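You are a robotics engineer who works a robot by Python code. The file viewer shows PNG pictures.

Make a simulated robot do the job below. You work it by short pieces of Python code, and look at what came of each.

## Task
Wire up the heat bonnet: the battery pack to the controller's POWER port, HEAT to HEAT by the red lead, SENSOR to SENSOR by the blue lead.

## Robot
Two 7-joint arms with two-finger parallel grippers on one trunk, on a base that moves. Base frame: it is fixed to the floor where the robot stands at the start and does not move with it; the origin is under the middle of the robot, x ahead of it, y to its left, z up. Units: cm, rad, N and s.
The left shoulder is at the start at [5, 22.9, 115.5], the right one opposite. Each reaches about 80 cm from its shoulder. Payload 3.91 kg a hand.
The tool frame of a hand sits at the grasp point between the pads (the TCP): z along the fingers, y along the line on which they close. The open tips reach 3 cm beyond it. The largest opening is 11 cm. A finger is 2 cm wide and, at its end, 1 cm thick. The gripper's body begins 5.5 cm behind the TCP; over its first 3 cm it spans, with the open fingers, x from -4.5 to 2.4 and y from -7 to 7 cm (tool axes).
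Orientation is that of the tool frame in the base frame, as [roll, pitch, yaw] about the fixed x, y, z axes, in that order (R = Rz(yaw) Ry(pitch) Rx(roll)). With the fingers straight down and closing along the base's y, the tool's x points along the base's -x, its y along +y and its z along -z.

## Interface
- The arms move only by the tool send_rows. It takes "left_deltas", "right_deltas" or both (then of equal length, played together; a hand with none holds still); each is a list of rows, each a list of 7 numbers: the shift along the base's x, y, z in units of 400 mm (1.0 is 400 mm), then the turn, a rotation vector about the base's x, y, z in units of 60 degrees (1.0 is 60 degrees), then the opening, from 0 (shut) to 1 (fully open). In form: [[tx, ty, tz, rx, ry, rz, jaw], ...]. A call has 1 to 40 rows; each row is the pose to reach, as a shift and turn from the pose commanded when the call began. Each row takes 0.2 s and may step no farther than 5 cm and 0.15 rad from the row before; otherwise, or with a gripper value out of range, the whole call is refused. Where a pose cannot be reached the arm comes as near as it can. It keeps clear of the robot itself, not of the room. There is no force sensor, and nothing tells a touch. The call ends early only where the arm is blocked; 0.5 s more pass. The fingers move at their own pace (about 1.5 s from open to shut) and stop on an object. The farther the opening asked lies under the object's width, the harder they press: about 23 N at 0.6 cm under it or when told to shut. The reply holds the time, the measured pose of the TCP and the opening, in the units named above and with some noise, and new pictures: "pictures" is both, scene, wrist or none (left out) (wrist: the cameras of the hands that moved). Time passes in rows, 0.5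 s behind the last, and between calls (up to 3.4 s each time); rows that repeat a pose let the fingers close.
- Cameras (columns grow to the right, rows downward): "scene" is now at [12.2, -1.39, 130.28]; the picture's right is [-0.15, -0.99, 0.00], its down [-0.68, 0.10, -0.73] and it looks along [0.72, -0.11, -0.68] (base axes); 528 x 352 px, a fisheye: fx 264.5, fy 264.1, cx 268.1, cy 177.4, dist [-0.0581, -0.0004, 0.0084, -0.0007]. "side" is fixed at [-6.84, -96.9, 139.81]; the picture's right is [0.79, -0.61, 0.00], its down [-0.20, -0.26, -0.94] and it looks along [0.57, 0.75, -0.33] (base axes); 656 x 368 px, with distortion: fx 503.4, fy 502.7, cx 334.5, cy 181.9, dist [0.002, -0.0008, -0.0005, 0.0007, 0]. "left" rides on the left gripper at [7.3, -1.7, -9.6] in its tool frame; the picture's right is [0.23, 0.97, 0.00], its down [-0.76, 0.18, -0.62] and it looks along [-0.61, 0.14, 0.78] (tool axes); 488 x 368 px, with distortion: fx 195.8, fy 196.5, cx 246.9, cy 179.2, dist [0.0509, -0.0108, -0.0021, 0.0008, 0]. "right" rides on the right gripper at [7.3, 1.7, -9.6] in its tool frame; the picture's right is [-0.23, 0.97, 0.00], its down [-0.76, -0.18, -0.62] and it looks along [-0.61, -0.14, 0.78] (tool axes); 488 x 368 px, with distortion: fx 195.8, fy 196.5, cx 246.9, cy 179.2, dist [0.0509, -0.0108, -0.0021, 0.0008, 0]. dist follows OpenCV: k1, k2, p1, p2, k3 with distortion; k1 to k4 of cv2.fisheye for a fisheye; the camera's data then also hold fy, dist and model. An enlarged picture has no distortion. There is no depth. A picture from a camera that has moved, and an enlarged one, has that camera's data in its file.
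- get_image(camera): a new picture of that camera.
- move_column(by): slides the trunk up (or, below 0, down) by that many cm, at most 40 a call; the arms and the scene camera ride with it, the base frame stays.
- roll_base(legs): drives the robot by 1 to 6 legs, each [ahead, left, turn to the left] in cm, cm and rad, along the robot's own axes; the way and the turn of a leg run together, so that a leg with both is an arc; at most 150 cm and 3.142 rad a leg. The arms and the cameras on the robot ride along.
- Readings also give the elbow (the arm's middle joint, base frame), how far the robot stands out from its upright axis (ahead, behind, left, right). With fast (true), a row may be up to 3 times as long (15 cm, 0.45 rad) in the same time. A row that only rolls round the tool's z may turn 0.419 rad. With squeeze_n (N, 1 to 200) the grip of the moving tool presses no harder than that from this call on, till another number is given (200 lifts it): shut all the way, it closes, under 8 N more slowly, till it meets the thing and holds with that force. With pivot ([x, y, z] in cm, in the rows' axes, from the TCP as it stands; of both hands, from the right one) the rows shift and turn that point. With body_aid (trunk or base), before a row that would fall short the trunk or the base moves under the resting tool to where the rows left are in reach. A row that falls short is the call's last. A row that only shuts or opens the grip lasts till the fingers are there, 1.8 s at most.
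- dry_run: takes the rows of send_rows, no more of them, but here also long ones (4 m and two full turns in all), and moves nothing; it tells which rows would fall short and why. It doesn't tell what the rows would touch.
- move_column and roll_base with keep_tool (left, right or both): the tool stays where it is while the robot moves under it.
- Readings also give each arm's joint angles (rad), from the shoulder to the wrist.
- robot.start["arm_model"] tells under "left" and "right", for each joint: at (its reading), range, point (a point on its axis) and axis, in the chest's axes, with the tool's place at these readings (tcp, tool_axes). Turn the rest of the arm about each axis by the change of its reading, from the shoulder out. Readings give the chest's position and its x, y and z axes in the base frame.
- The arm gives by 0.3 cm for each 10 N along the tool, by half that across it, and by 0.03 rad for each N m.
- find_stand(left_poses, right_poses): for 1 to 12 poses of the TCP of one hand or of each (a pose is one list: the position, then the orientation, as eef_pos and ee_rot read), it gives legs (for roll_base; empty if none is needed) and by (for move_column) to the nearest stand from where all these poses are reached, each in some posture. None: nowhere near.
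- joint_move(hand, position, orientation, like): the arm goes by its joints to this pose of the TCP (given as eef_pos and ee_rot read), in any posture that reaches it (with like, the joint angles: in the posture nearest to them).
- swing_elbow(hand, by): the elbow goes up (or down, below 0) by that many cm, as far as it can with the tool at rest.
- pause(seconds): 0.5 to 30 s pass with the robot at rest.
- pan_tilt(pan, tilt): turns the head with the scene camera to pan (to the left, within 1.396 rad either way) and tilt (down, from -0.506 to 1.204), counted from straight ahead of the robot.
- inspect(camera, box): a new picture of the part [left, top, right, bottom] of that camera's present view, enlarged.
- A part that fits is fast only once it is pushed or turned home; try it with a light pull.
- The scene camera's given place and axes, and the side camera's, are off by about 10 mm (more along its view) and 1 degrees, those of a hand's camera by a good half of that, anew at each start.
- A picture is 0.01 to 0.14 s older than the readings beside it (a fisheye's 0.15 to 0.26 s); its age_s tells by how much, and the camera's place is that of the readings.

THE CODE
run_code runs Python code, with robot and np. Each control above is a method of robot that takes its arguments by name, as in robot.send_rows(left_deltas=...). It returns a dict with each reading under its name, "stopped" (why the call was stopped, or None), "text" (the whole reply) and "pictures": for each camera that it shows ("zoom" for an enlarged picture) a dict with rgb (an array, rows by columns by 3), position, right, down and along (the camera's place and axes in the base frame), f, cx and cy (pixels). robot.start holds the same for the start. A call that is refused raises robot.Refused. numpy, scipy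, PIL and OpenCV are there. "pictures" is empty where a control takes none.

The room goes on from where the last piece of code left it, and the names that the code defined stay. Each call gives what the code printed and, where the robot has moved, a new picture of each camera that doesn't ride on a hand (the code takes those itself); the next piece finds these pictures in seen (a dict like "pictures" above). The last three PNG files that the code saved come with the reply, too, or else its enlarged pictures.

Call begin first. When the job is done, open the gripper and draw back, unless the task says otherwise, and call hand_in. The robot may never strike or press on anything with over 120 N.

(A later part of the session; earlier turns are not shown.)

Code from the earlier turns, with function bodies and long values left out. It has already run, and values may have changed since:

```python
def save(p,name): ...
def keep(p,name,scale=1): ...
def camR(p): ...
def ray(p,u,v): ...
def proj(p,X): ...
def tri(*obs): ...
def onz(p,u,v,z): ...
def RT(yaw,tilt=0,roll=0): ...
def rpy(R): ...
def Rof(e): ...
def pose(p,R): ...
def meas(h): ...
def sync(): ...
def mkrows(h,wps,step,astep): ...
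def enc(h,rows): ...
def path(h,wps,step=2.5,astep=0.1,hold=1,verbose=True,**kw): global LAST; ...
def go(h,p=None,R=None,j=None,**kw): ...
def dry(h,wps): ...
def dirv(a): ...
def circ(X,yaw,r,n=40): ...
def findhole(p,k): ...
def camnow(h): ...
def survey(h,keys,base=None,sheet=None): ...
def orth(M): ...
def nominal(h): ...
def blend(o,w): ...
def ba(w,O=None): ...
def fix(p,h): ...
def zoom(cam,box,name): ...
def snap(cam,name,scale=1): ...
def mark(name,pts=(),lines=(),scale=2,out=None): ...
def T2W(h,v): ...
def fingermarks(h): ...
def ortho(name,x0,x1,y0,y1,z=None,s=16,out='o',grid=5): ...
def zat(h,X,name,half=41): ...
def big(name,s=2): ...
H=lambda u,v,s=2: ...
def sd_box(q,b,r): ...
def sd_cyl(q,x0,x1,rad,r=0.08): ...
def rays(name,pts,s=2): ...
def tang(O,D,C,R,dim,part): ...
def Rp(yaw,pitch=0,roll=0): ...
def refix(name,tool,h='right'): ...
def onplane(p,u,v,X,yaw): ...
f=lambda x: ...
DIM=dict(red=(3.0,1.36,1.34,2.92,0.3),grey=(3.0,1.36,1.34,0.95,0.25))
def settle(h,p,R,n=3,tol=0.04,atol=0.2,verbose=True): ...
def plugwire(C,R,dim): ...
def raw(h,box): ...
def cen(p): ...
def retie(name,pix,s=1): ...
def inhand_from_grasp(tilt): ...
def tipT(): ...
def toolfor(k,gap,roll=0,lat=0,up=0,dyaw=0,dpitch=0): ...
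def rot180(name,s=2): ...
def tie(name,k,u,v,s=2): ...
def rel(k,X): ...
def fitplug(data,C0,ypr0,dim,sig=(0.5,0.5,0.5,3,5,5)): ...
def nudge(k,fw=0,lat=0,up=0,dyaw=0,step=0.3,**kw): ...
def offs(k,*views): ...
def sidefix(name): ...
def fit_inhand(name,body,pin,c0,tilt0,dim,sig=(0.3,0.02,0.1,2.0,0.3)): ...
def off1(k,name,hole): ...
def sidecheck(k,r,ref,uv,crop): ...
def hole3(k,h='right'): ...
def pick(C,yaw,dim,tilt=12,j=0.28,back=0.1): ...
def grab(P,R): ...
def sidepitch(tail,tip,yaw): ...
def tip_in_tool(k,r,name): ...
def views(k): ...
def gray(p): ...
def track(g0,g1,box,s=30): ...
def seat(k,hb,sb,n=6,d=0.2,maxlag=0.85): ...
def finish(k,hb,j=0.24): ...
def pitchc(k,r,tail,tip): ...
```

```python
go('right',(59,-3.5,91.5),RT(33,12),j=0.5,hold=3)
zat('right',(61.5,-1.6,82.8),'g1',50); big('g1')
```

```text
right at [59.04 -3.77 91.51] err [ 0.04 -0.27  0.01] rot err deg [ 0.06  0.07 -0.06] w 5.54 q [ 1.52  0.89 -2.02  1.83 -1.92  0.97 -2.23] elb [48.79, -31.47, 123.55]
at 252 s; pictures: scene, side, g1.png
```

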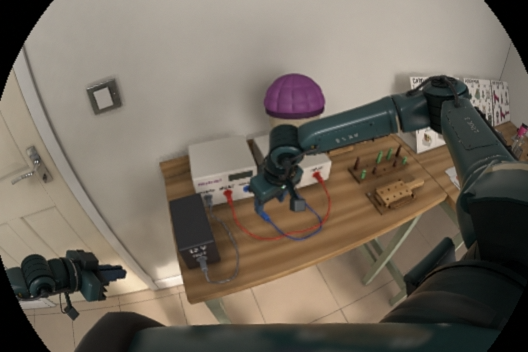

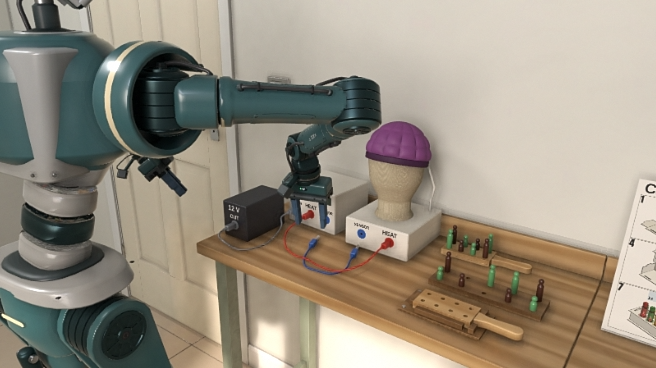

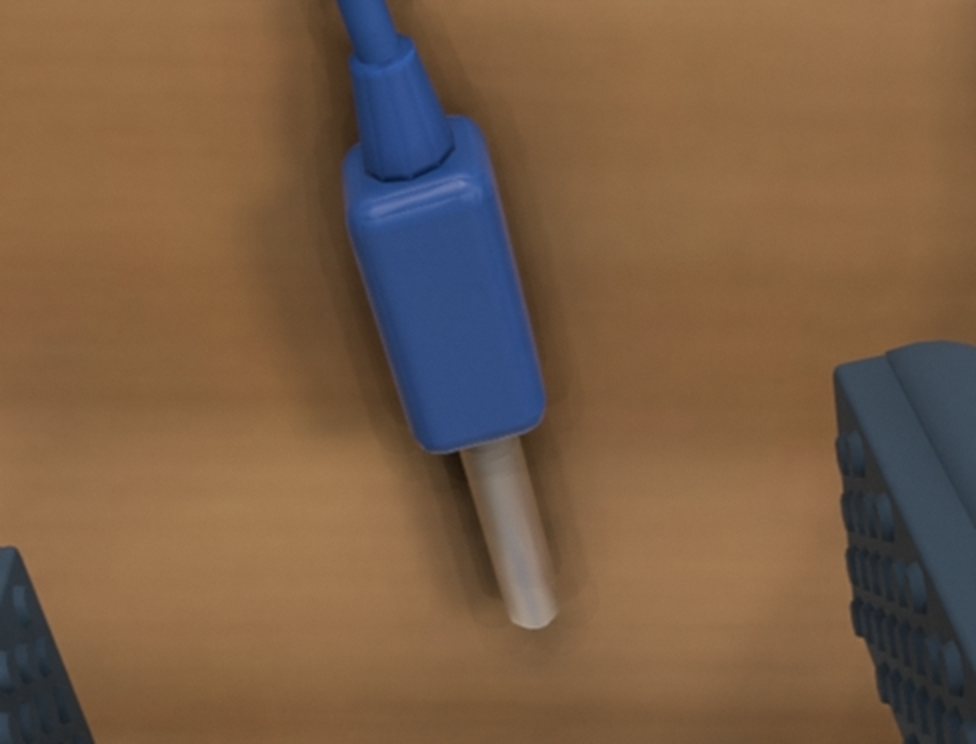

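```python
data=[('g1','body',[(352,148),(343,175),(347,225),(380,335),(417,440),(435,453),(480,445),(530,430),(544,412),(540,370),(510,240),(484,135),(460,115)]),('g1','pin',[(464,462),(488,545),(511,618),(535,629),(556,610),(540,525),(521,445)])]
Cf,Rf,ypr=fitplug(data,np.array([60.8,-2.1,82.8]),(34,0,0),DIM['blue'],sig=(1,1,0.04,10,2,2)); print(Cf,ypr)
CT=np.array([0,0,2.62])
P,R=pick(Cf,ypr[0],DIM['blue'],tilt=13,j=0.26)
```

```text
res [-0.03  0.02  0.01  0.02 -0.02 -0.02 -0.   -0.03  0.    0.02  0.01  0.   -0.02  0.01  0.01 -0.    0.02 -0.02  0.01  0.03]
[60.81 -2.33 82.8 ] [35.23 -0.08  1.62]
right at [60.13 -2.79 89.39] err [-0.12 -0.06  0.08] rot err deg [ 0.09  0.13 -0.32] w 2.81 q [ 1.47  0.84 -2.02  1.74 -1.94  0.91 -2.28] elb [49.37, -30.4, 122.54]
right at [60.17 -2.69 86.63] err [-0.08  0.04  0.02] rot err deg [0.03 0.01 0.22] w 2.81 q [ 1.41  0.81 -2.03  1.68 -1.97  0.86 -2.28] elb [49.4, -29.54, 121.27]
at 255 s; pictures: scene, side, a.png
```

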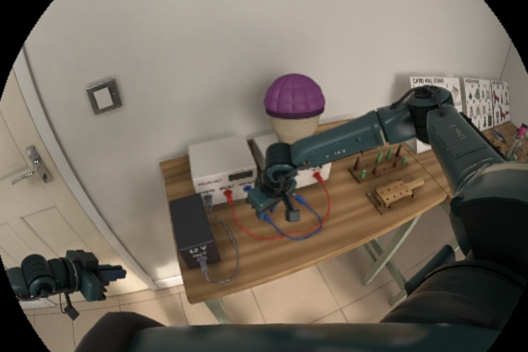

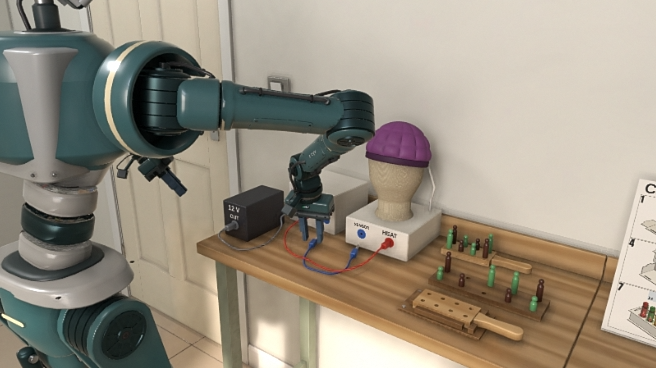

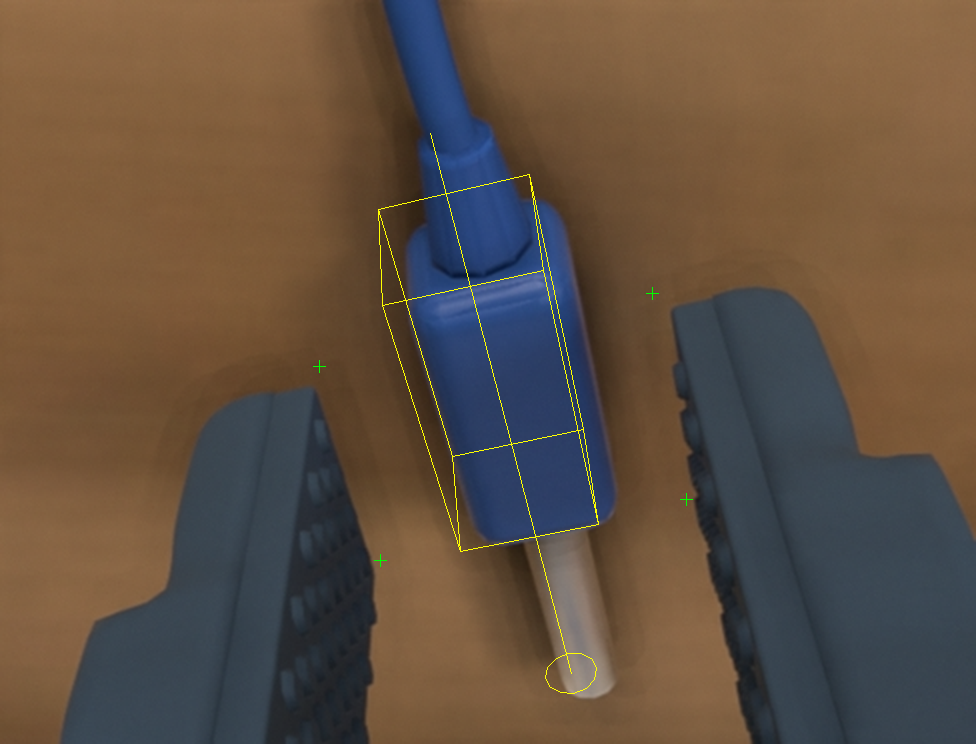

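```python
P=P+dirv(35)*0.1+dirv(125)*0.15+[0,0,0.08]
grab(P,R)
IH=inhand_from_grasp(13); IH['c']=np.array([-0.1,0.03,2.7]); IH['dim']=DIM['blue']
Pb,Rb=toolfor('cS',1.5); print(Pb)
path('right',[(Pb+[-1,-1,0],Rb,None),(Pb,Rb,None)],step=0.7,astep=0.06)
AB=[222,140,304,202]; SB=[283,194,353,234]
views('cS')
```

```text
right at [60.28 -2.6  85.49] err [ 0.03 -0.05  0.1 ] rot err deg [0.03 0.01 0.22] w 2.81 q [ 1.39  0.79 -2.04  1.65 -1.98  0.84 -2.27] elb [49.88, -29.1, 120.47]
right at [60.28 -2.6  85.48] err [ 0.03 -0.05  0.09] rot err deg [0.03 0.01 0.22] w 1.3 q [ 1.39  0.79 -2.04  1.65 -1.98  0.84 -2.27] elb [49.79, -28.99, 120.24]
right at [60.21 -2.66 88.05] err [-0.04 -0.11  0.16] rot err deg [ 0.19 -0.01  0.25] w 1.3 q [ 1.46  0.82 -2.05  1.72 -1.95  0.88 -2.27] elb [49.79, -29.93, 122.09]
[61.52  0.49 88.8 ]
right at [61.48  0.44 88.98] err [-0.04 -0.05  0.18] rot err deg [-0.07  0.15 -0.11] w 1.3 q [ 1.44  0.7  -1.97  1.63 -1.96  1.02 -1.85] elb [50.7, -26.03, 121.55]
at 261 s; pictures: scene, side, b.png, a.png, c.png
```

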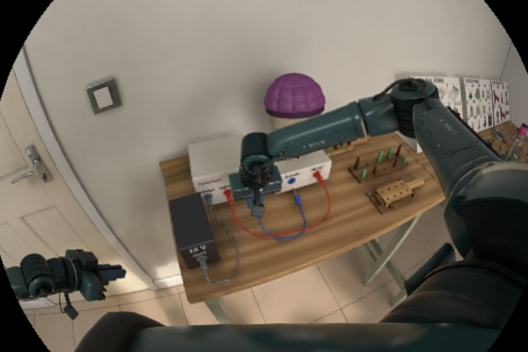

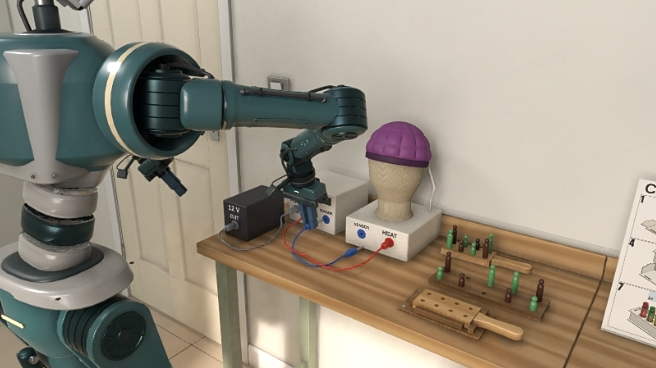

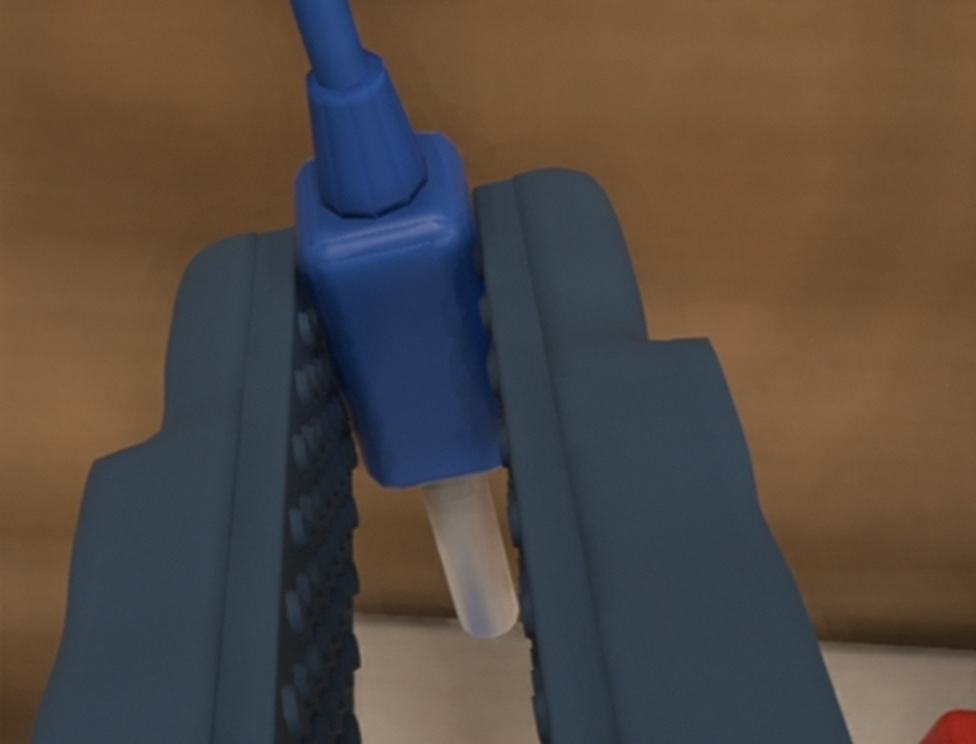

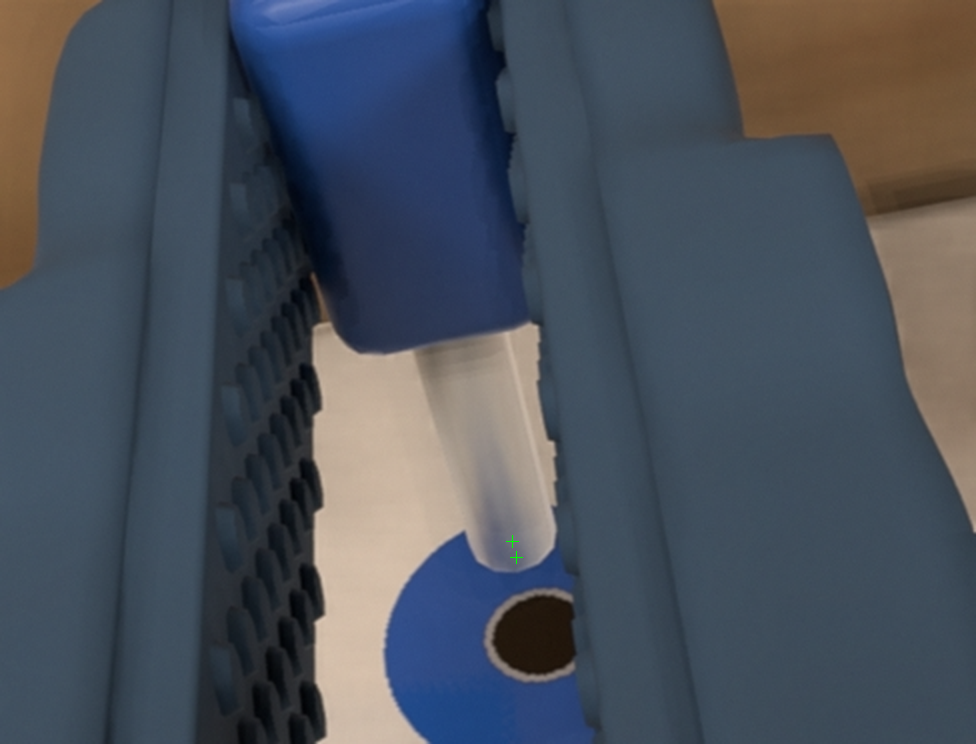

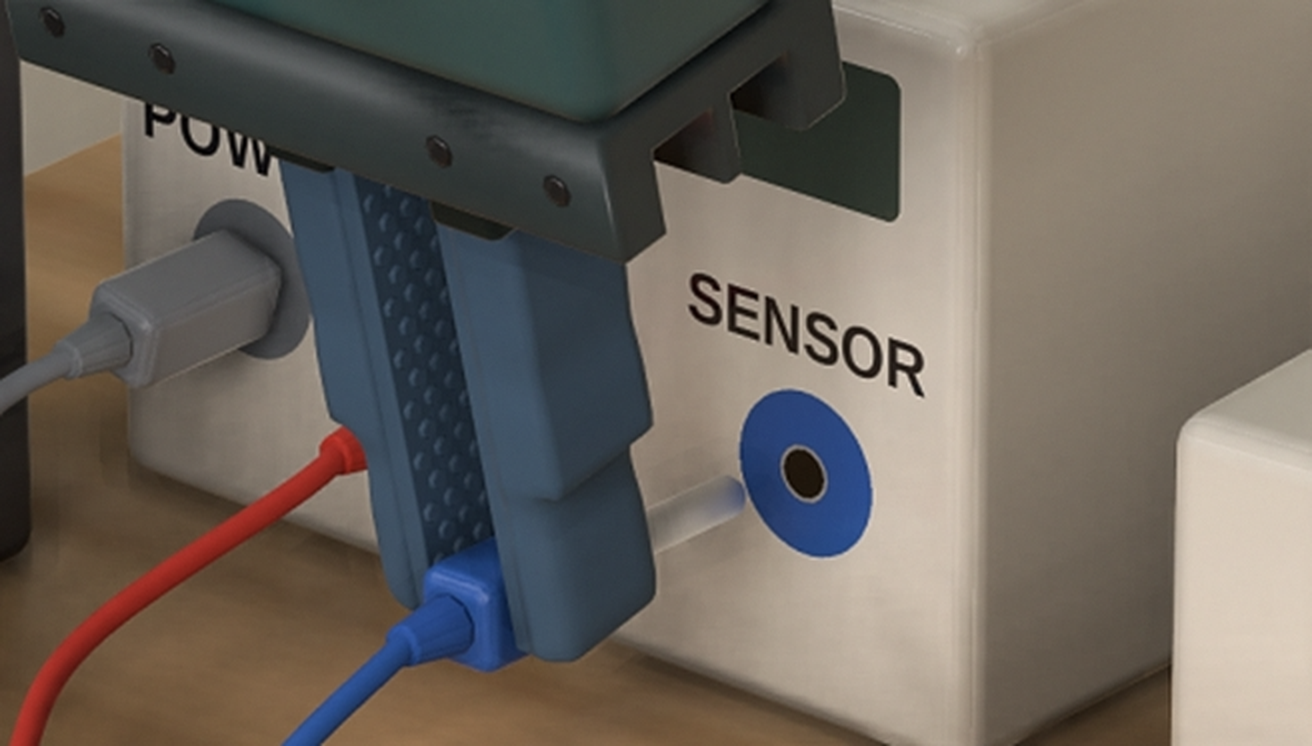

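```python
r=offs('cS',('c',(803,474),(731,497)),('a',(538,635),(512,541)))
pitchc('cS',r,(398,646),(731,497))
tt=tip_in_tool('cS',r,'a'); print(tt,tipT()); IH['c']=IH['c']+tt-tipT()
nudge('cS',-r[0]-0.5,-r[1],-r[2])
views('cS')
```

```text
tip rel (fw,left,up) [-1.54  0.02  0.17] [0.02, 0.02]
pitch -0.6052453636784838 6.955535388286642
[-4.35  0.03  3.72] [-4.37  0.03  3.69]
right at [62.46  0.85 88.72] err [-0.08  0.15  0.08] rot err deg [-0.04  0.04 -0.11] w 1.3 q [ 1.43  0.68 -1.97  1.58 -1.94  1.   -1.89] elb [50.67, -25.72, 121.27]
at 263 s; pictures: scene, side, a.png, c.png
```

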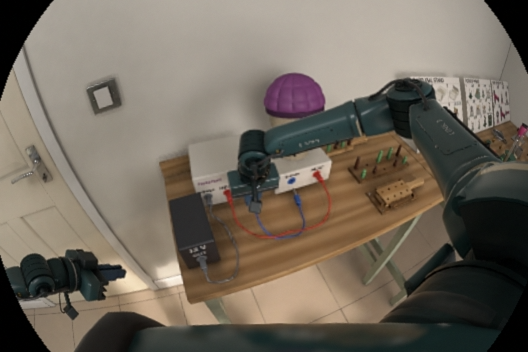

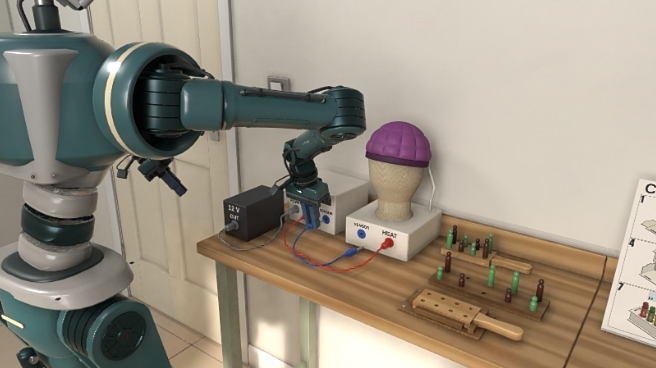

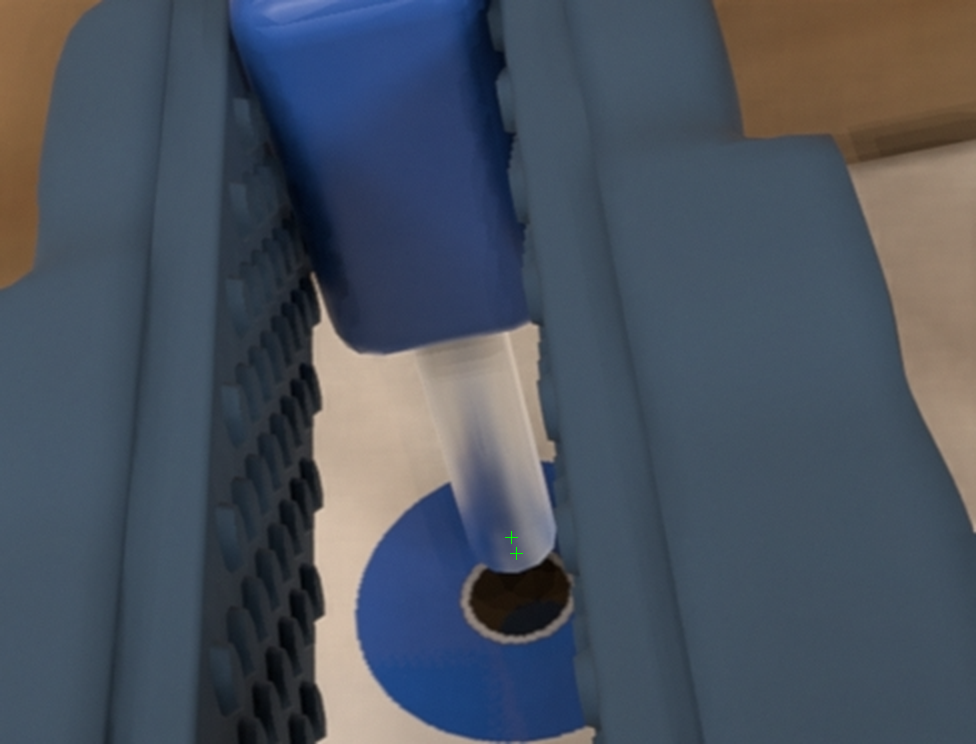

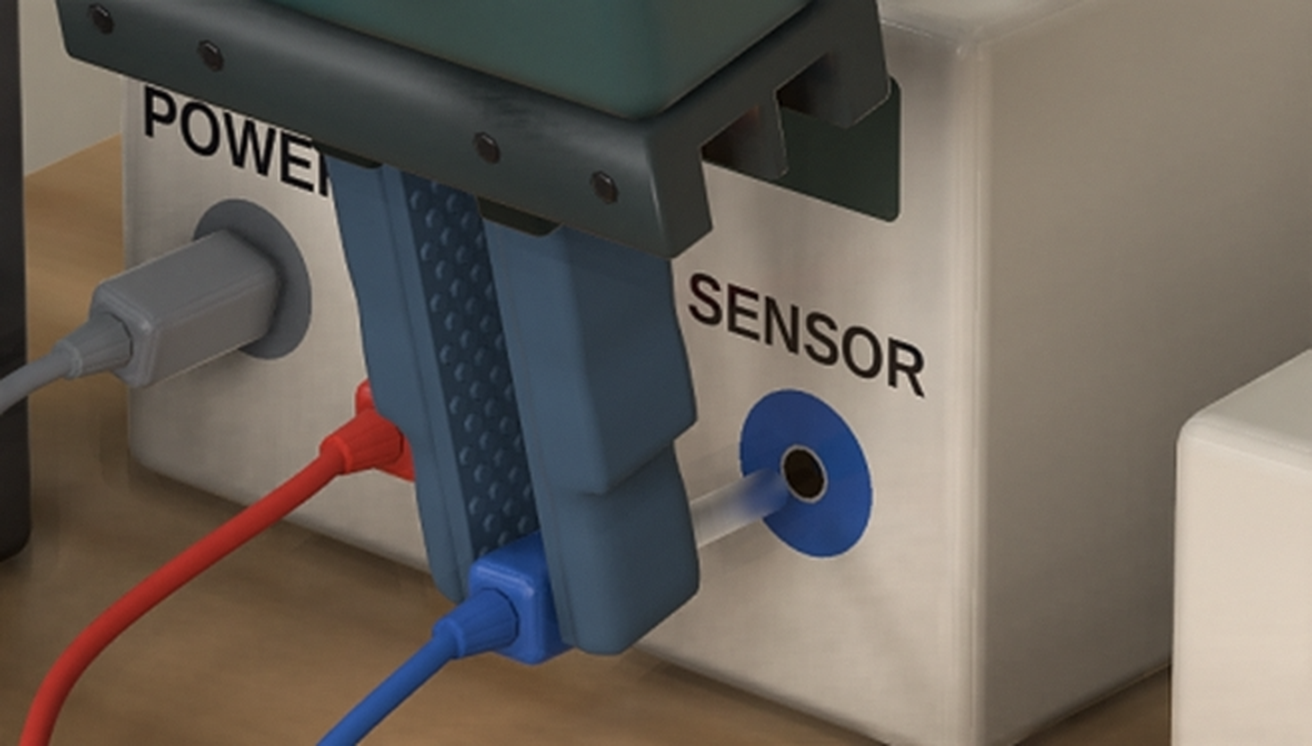

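```python
r=offs('cS',('c',(803,474),(776,490)),('a',(517,596),(512,541)))
nudge('cS',-r[0]-0.2,-r[1]*0.7,-r[2]*0.8,step=0.15)
views('cS')
```

```text
tip rel (fw,left,up) [-0.53  0.06 -0.1 ] [0.01, 0.01]
right at [62.78  0.73 88.9 ] err [-0.1  -0.01  0.18] rot err deg [-0.04  0.04 -0.11] w 1.3 q [ 1.44  0.68 -1.96  1.57 -1.93  1.01 -1.9 ] elb [51.12, -25.69, 121.17]
at 264 s; pictures: scene, side, a.png, c.png
```

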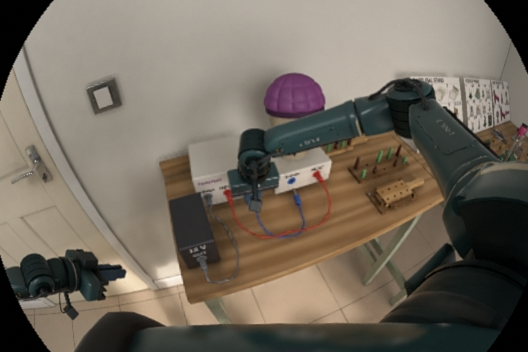

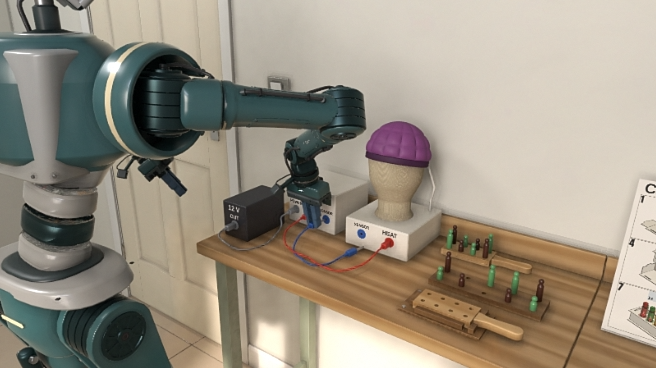

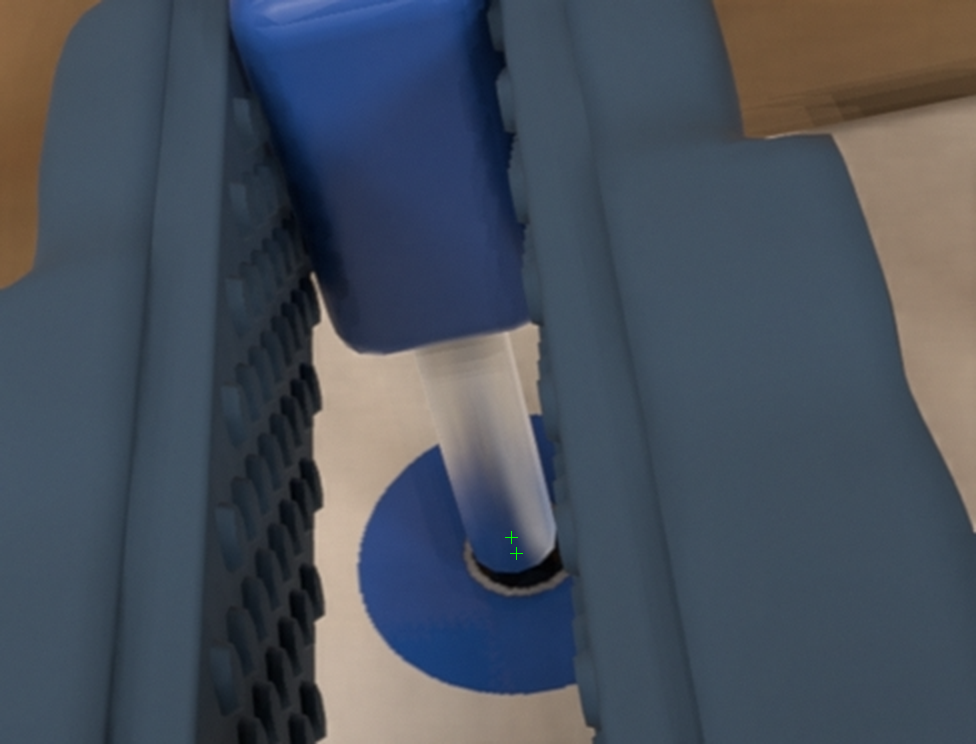

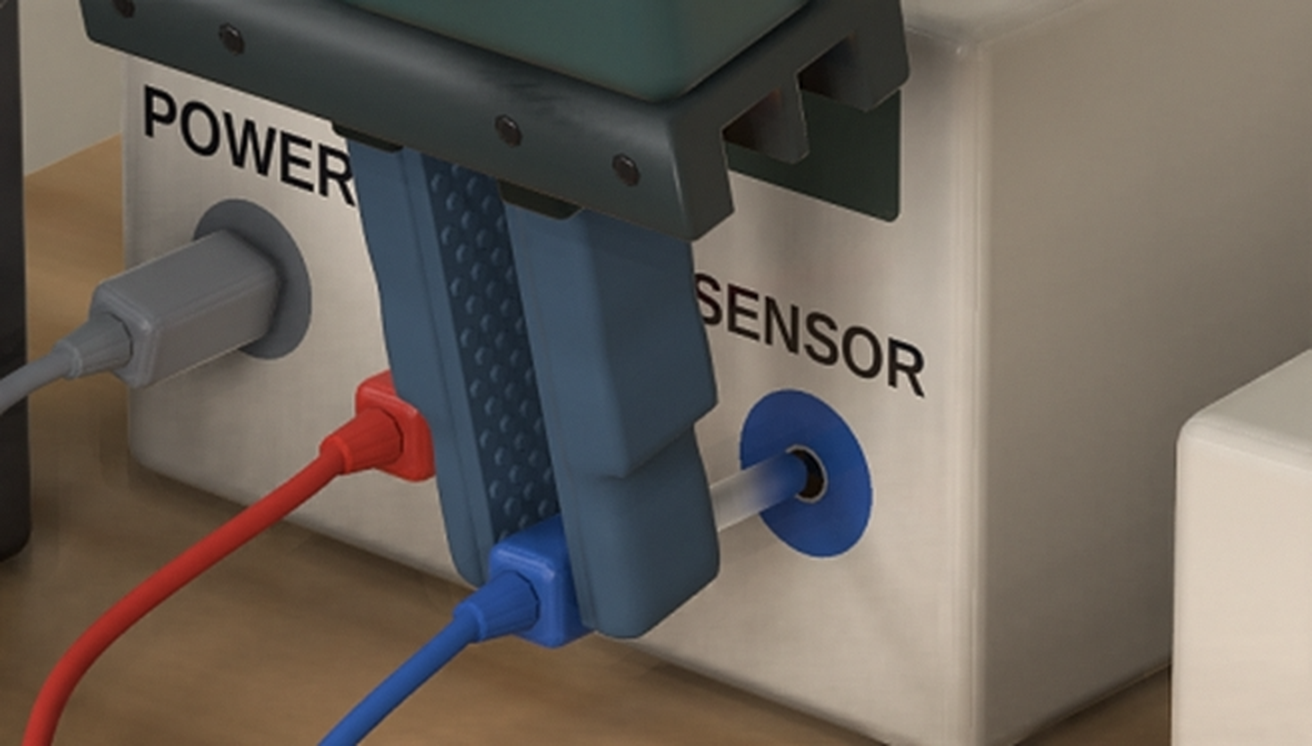

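```python
r=offs('cS',('c',(803,474),(796,473)),('a',(519,549),(512,541)))
nudge('cS',0.1,-r[1]*0.6,-r[2]*0.6,step=0.15)
nudge('cS',0.9,0,0,step=0.15)
views('cS')
```

```text
tip rel (fw,left,up) [-0.2  -0.03  0.08] [0.01, 0.01]
right at [62.89  0.71 88.67] err [-0.08 -0.07 -0.  ] rot err deg [-0.04  0.04 -0.11] w 1.3 q [ 1.43  0.68 -1.96  1.56 -1.93  1.   -1.9 ] elb [50.83, -25.52, 121.35]
right at [63.86  1.03 88.74] err [0.01 0.05 0.07] rot err deg [-0.07  0.15 -0.11] w 1.3 q [ 1.43  0.67 -1.96  1.52 -1.91  1.   -1.94] elb [51.18, -25.02, 121.24]
at 266 s; pictures: scene, side, a.png, c.png
```

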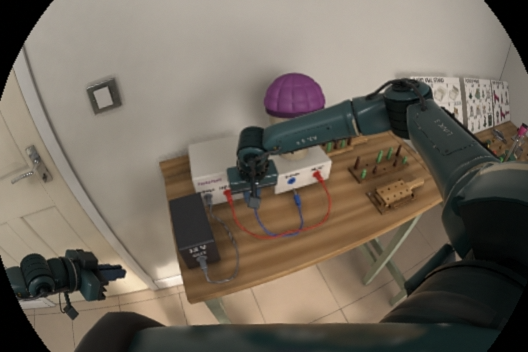

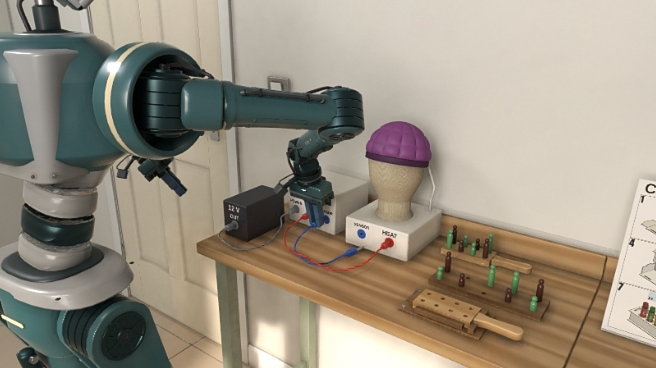

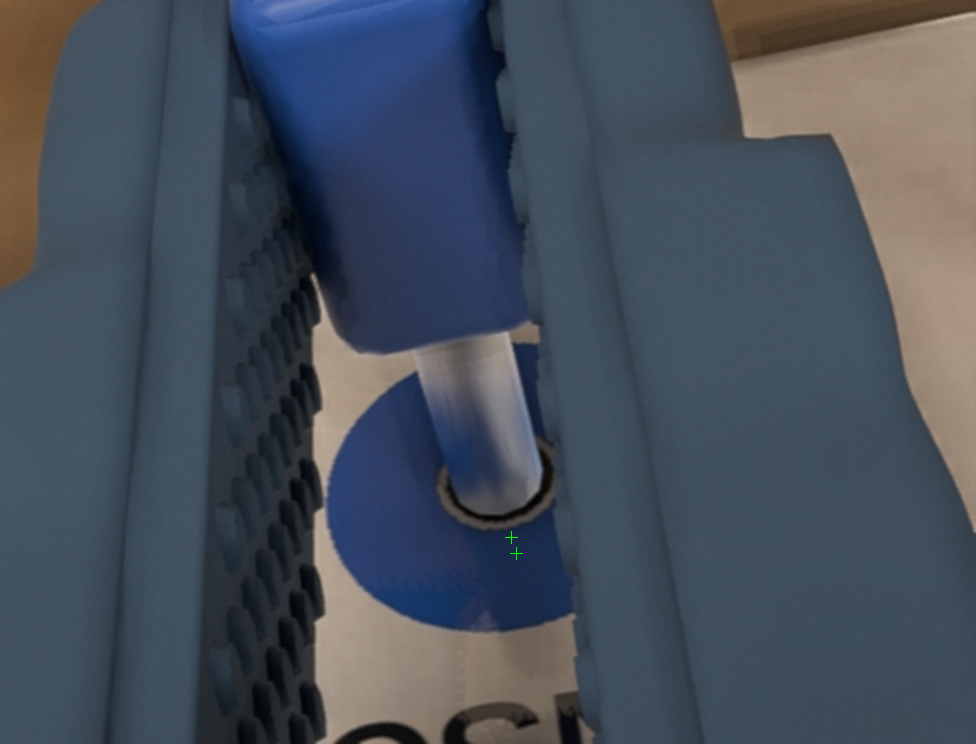

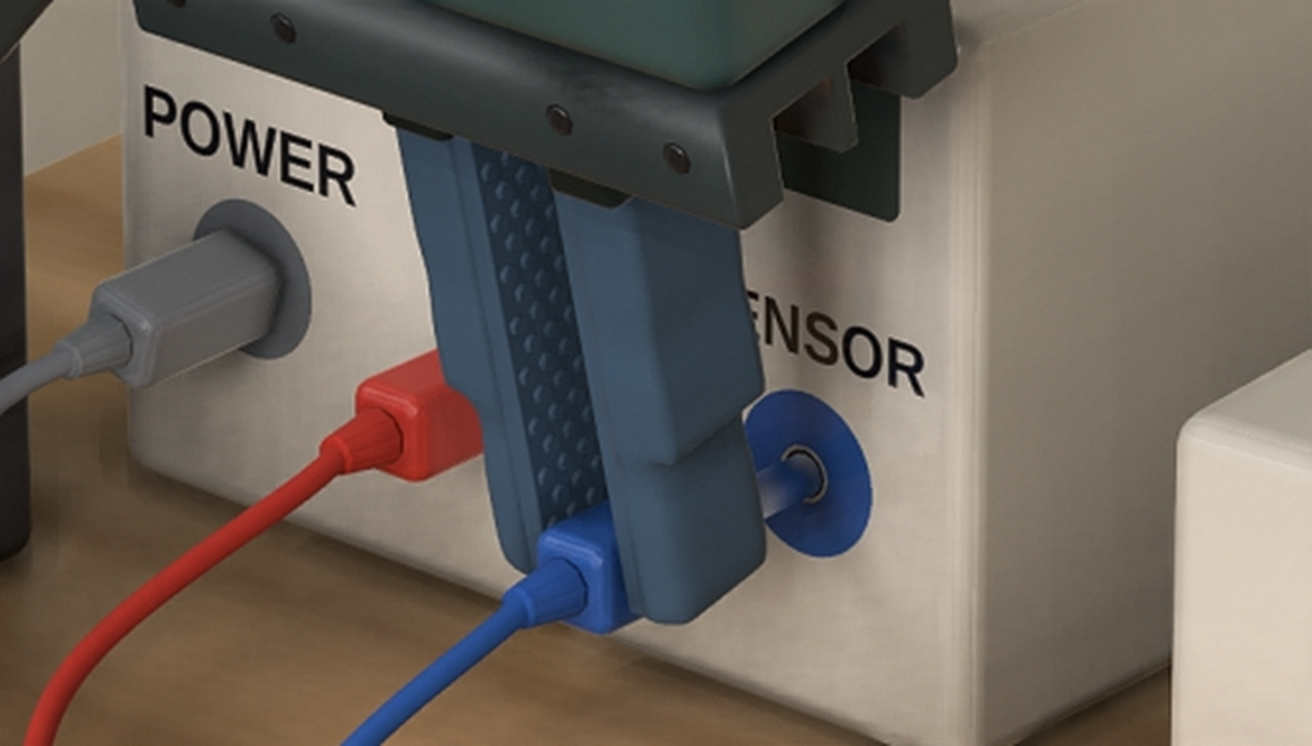

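```python
nudge('cS',2.1,0,0,step=0.15)
zoom('right',AB,'b'); big('b')
seat('cS',(180,225,270,330),(60,30,190,190),n=8,maxlag=0.8)
```

```text
right at [65.62  1.38 88.71] err [-0.28 -0.06  0.04] rot err deg [-0.08  0.5   0.02] w 1.3 q [ 1.42  0.63 -1.94  1.42 -1.85  1.   -2.02] elb [51.02, -24.12, 120.99]
0 panel px [ -3.31 -10.8 ] 0.99 box px [ 0.01 -0.  ] 1.0 lag 0.29
1 panel px [ -4.07 -15.12] 0.99 box px [ 0.02 -0.01] 1.0 lag 0.44
2 panel px [ -5.44 -17.8 ] 0.98 box px [ 0.03 -0.01] 1.0 lag 0.6
3 panel px [ -6.07 -18.01] 0.98 box px [1.61 0.45] 0.98 lag 0.7
at 272 s; pictures: scene, side, b.png, a.png, c.png
```

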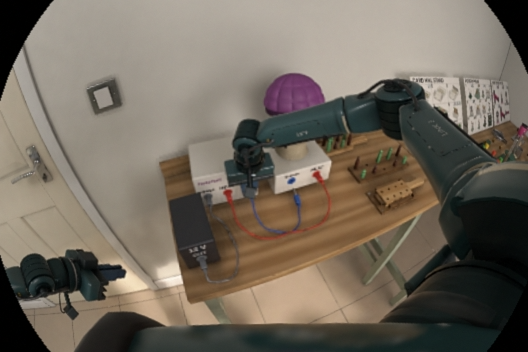

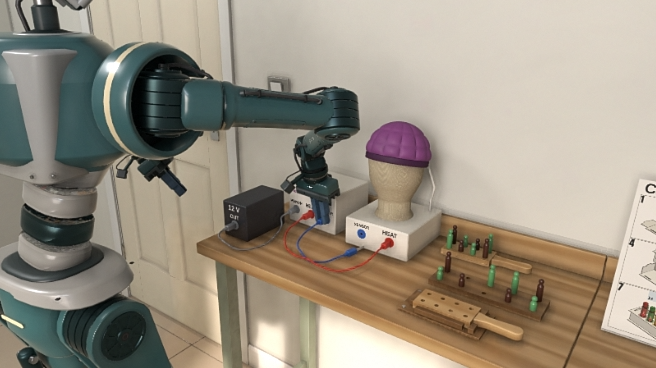

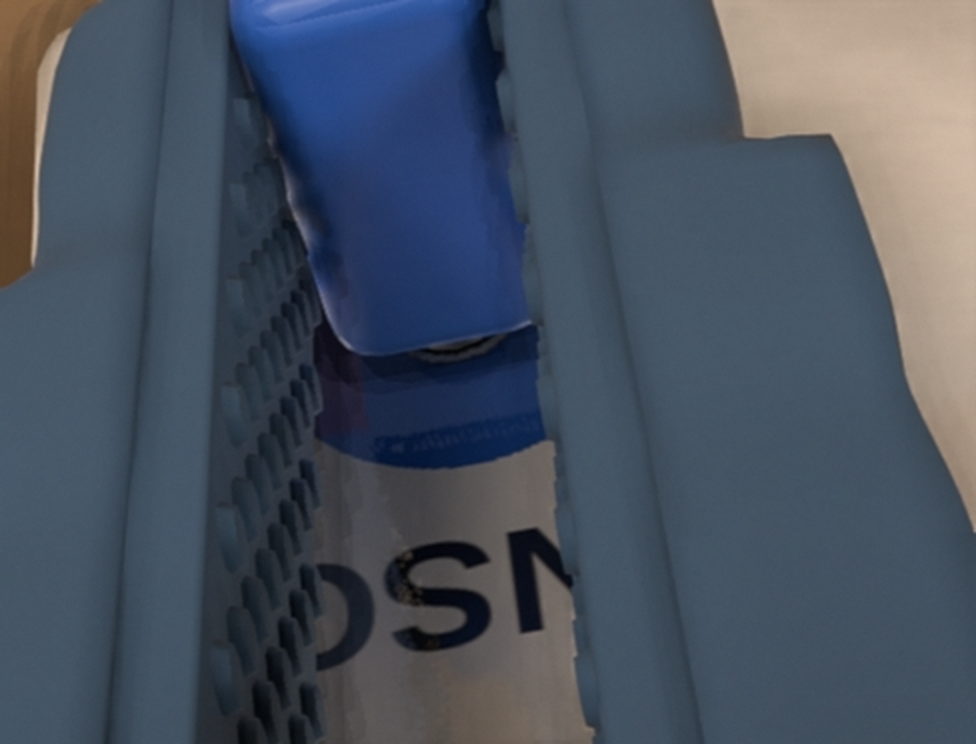

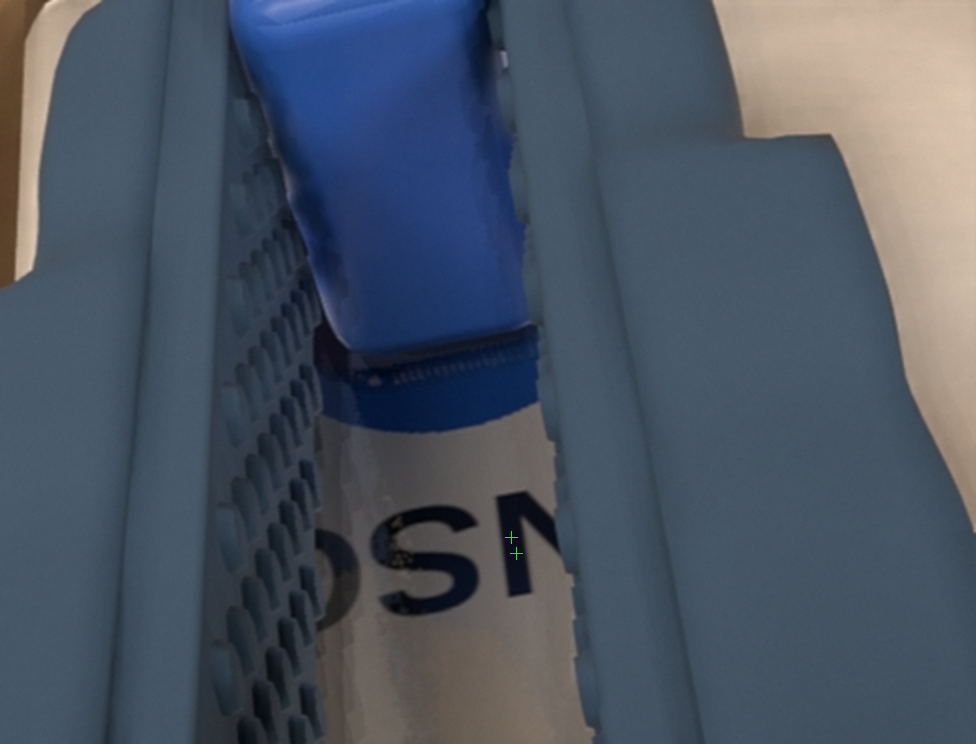

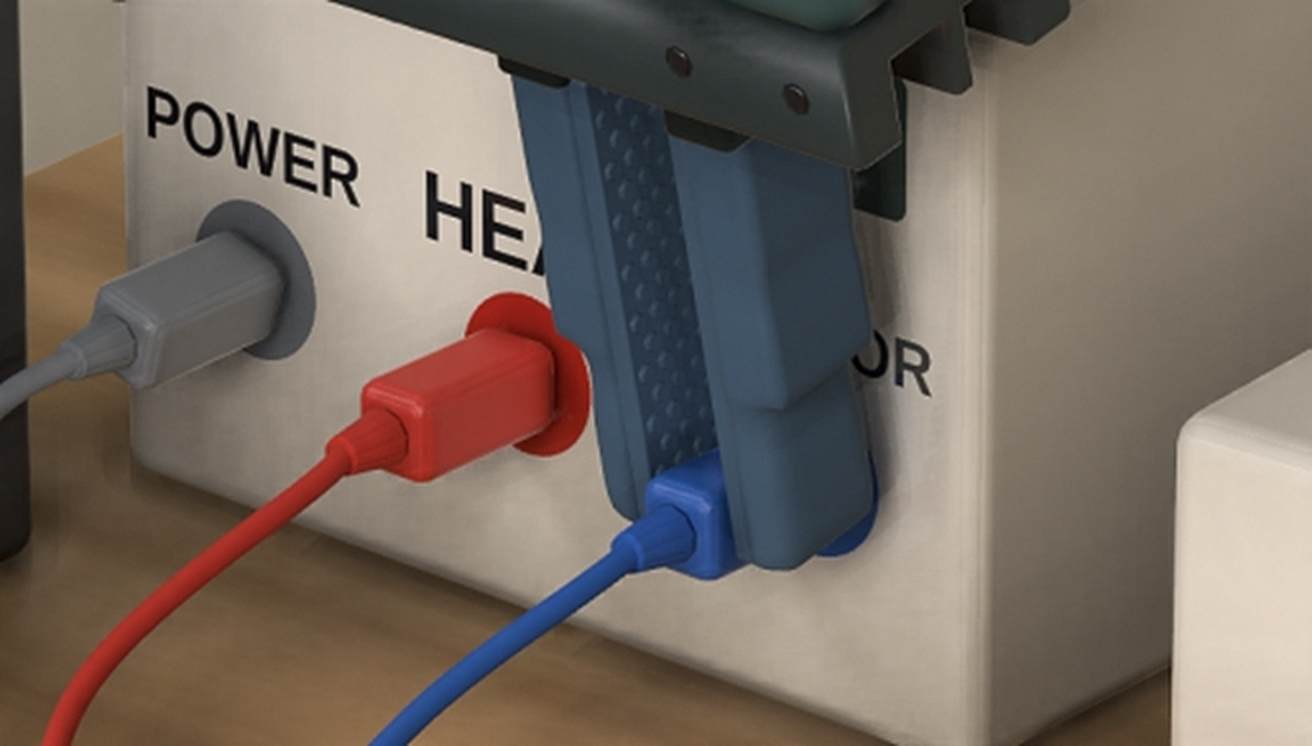

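```python
finish('cS',(180,205,270,315))
path('right',[((62,-10,93),RT(15,14),0.6),((63,-11,91.5),RT(15,14),0.6)],step=1.5,hold=2)
zat('right',(66,-11,82.8),'g1',55); big('g1')
snap('right','a',2)
```

```text
after pull: panel px [0.85 3.16] 0.99 lag -0.24
pressed back: panel px [0.65 1.14] 0.99
right at [66.11  1.45 88.77] err [ 0.04 -0.03  0.1 ] rot err deg [ 0.17 -0.09  0.16] w 2.69 q [ 1.44  0.62 -1.97  1.42 -1.84  0.98 -2.01] elb [51.08, -23.81, 121.07]
right at [62.38  0.48 93.69] err [-0.11 -0.19  0.1 ] rot err deg [ 0.19 -0.2   0.27] w 2.69 q [ 1.55  0.73 -1.96  1.67 -1.87  1.09 -1.9 ] elb [50.83, -27.27, 123.89]
right at [ 63.02 -11.11  91.46] err [ 0.02 -0.11 -0.04] rot err deg [-0.22  0.26 -0.16] w 6.6 q [ 1.49  1.04 -1.99  1.76 -1.95  0.96 -2.11] elb [46.63, -35.98, 123.9]
at 281 s; pictures: scene, side, c.png, g1.png, a.png
```

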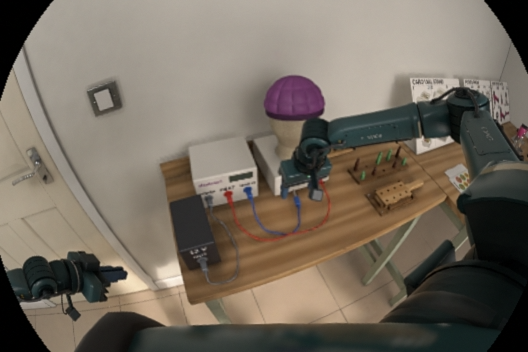

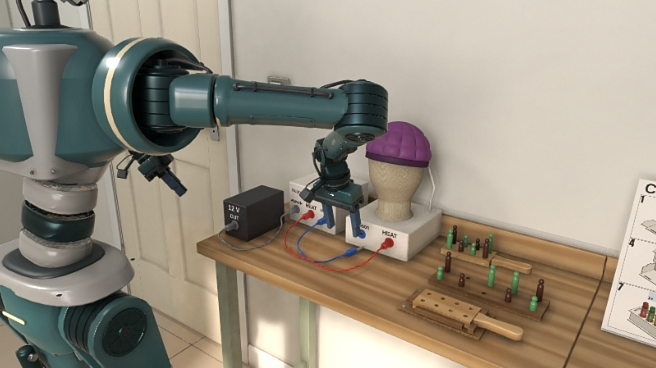

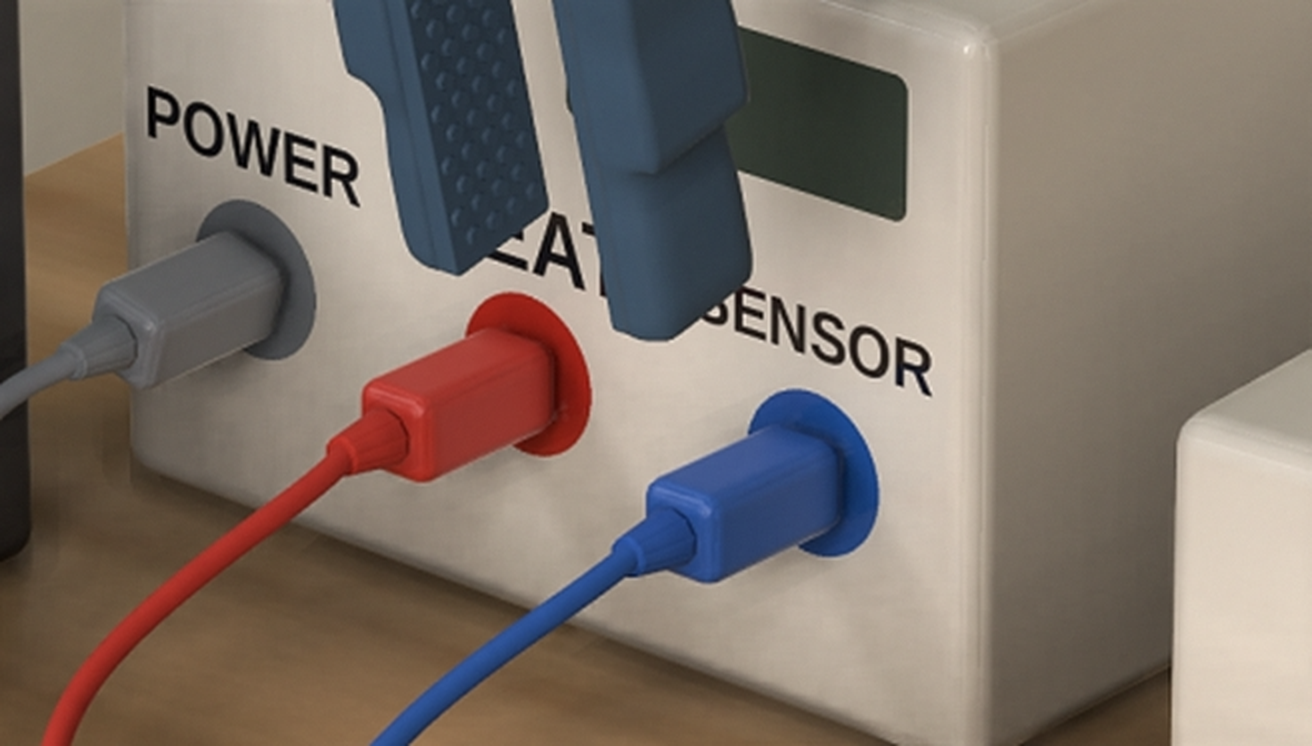

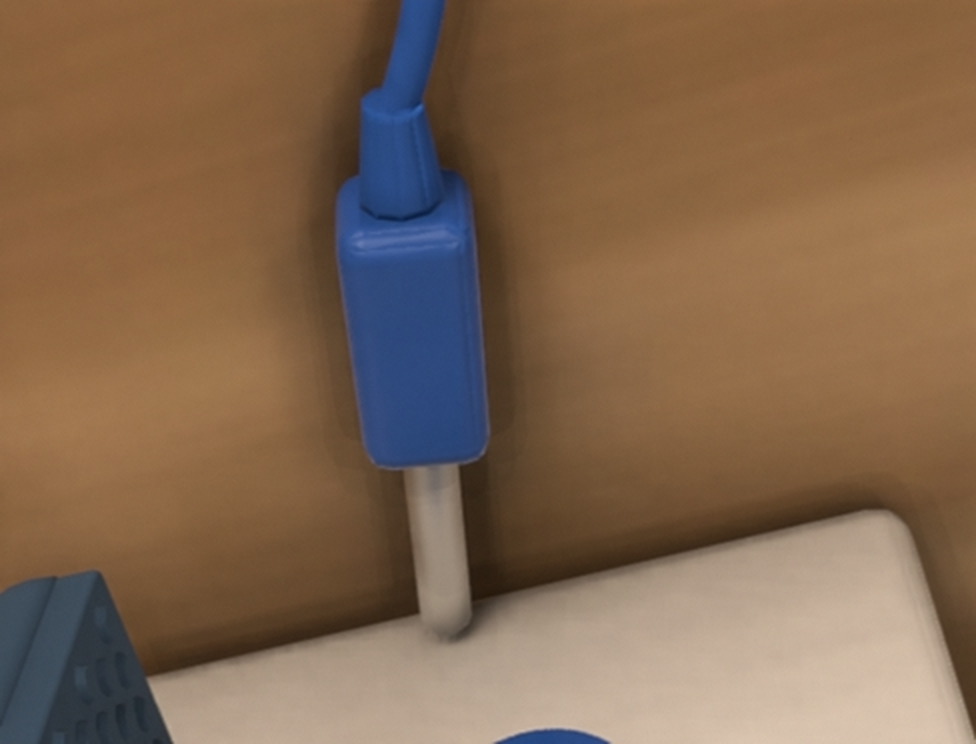

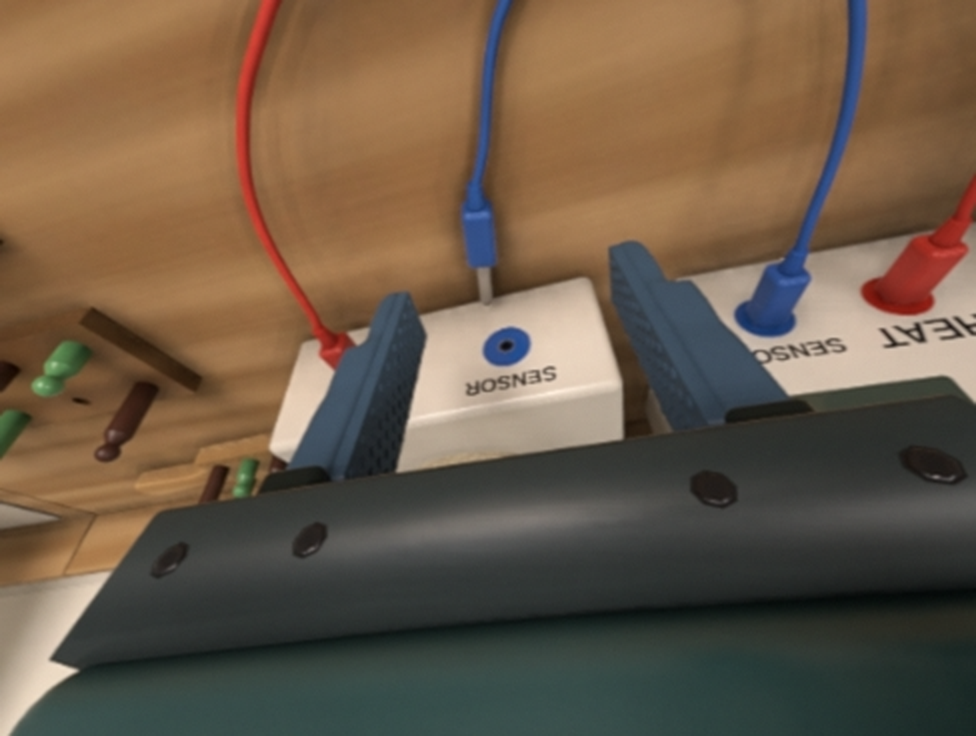

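```python
data=[('g1','body',[(348,180),(337,205),(338,255),(351,350),(366,450),(385,468),(430,465),(475,460),(488,440),(483,330),(473,210),(452,171)]),('g1','pin',[(405,480),(413,555),(421,622),(444,637),(471,615),(466,540),(460,475)])]
Cf,Rf,ypr=fitplug(data,np.array([65.7,-12.2,82.8]),(7,0,0),DIM['blue'],sig=(1,1,0.04,10,2,2)); print(Cf,ypr,rel('bS',Cf+Rf[:,0]*4.38))
CT=np.array([0,0,2.68])
P,R=pick(Cf,ypr[0],DIM['blue'],tilt=16,j=0.26)
```

```text
res [-0.03  0.02  0.02  0.02  0.01 -0.02 -0.02 -0.03  0.01  0.04  0.03 -0.05  0.02  0.03  0.03  0.01  0.02  0.04  0.04]
[ 65.41 -11.78  82.8 ] [5.38 0.48 0.32] [-0.21 -0.9  -3.34]
right at [ 64.62 -12.08  89.4 ] err [ 0.04 -0.22  0.06] rot err deg [ 0.16 -0.14  0.19] w 2.89 q [ 1.43  1.02 -1.98  1.7  -2.04  0.93 -1.93] elb [47.09, -35.24, 123.05]
right at [ 64.68 -12.02  86.68] err [ 0.1  -0.16  0.04] rot err deg [ 0.16 -0.14  0.19] w 2.89 q [ 1.37  0.98 -1.99  1.64 -2.06  0.87 -1.91] elb [47.43, -34.56, 121.77]
at 284 s; pictures: scene, side, a.png
```

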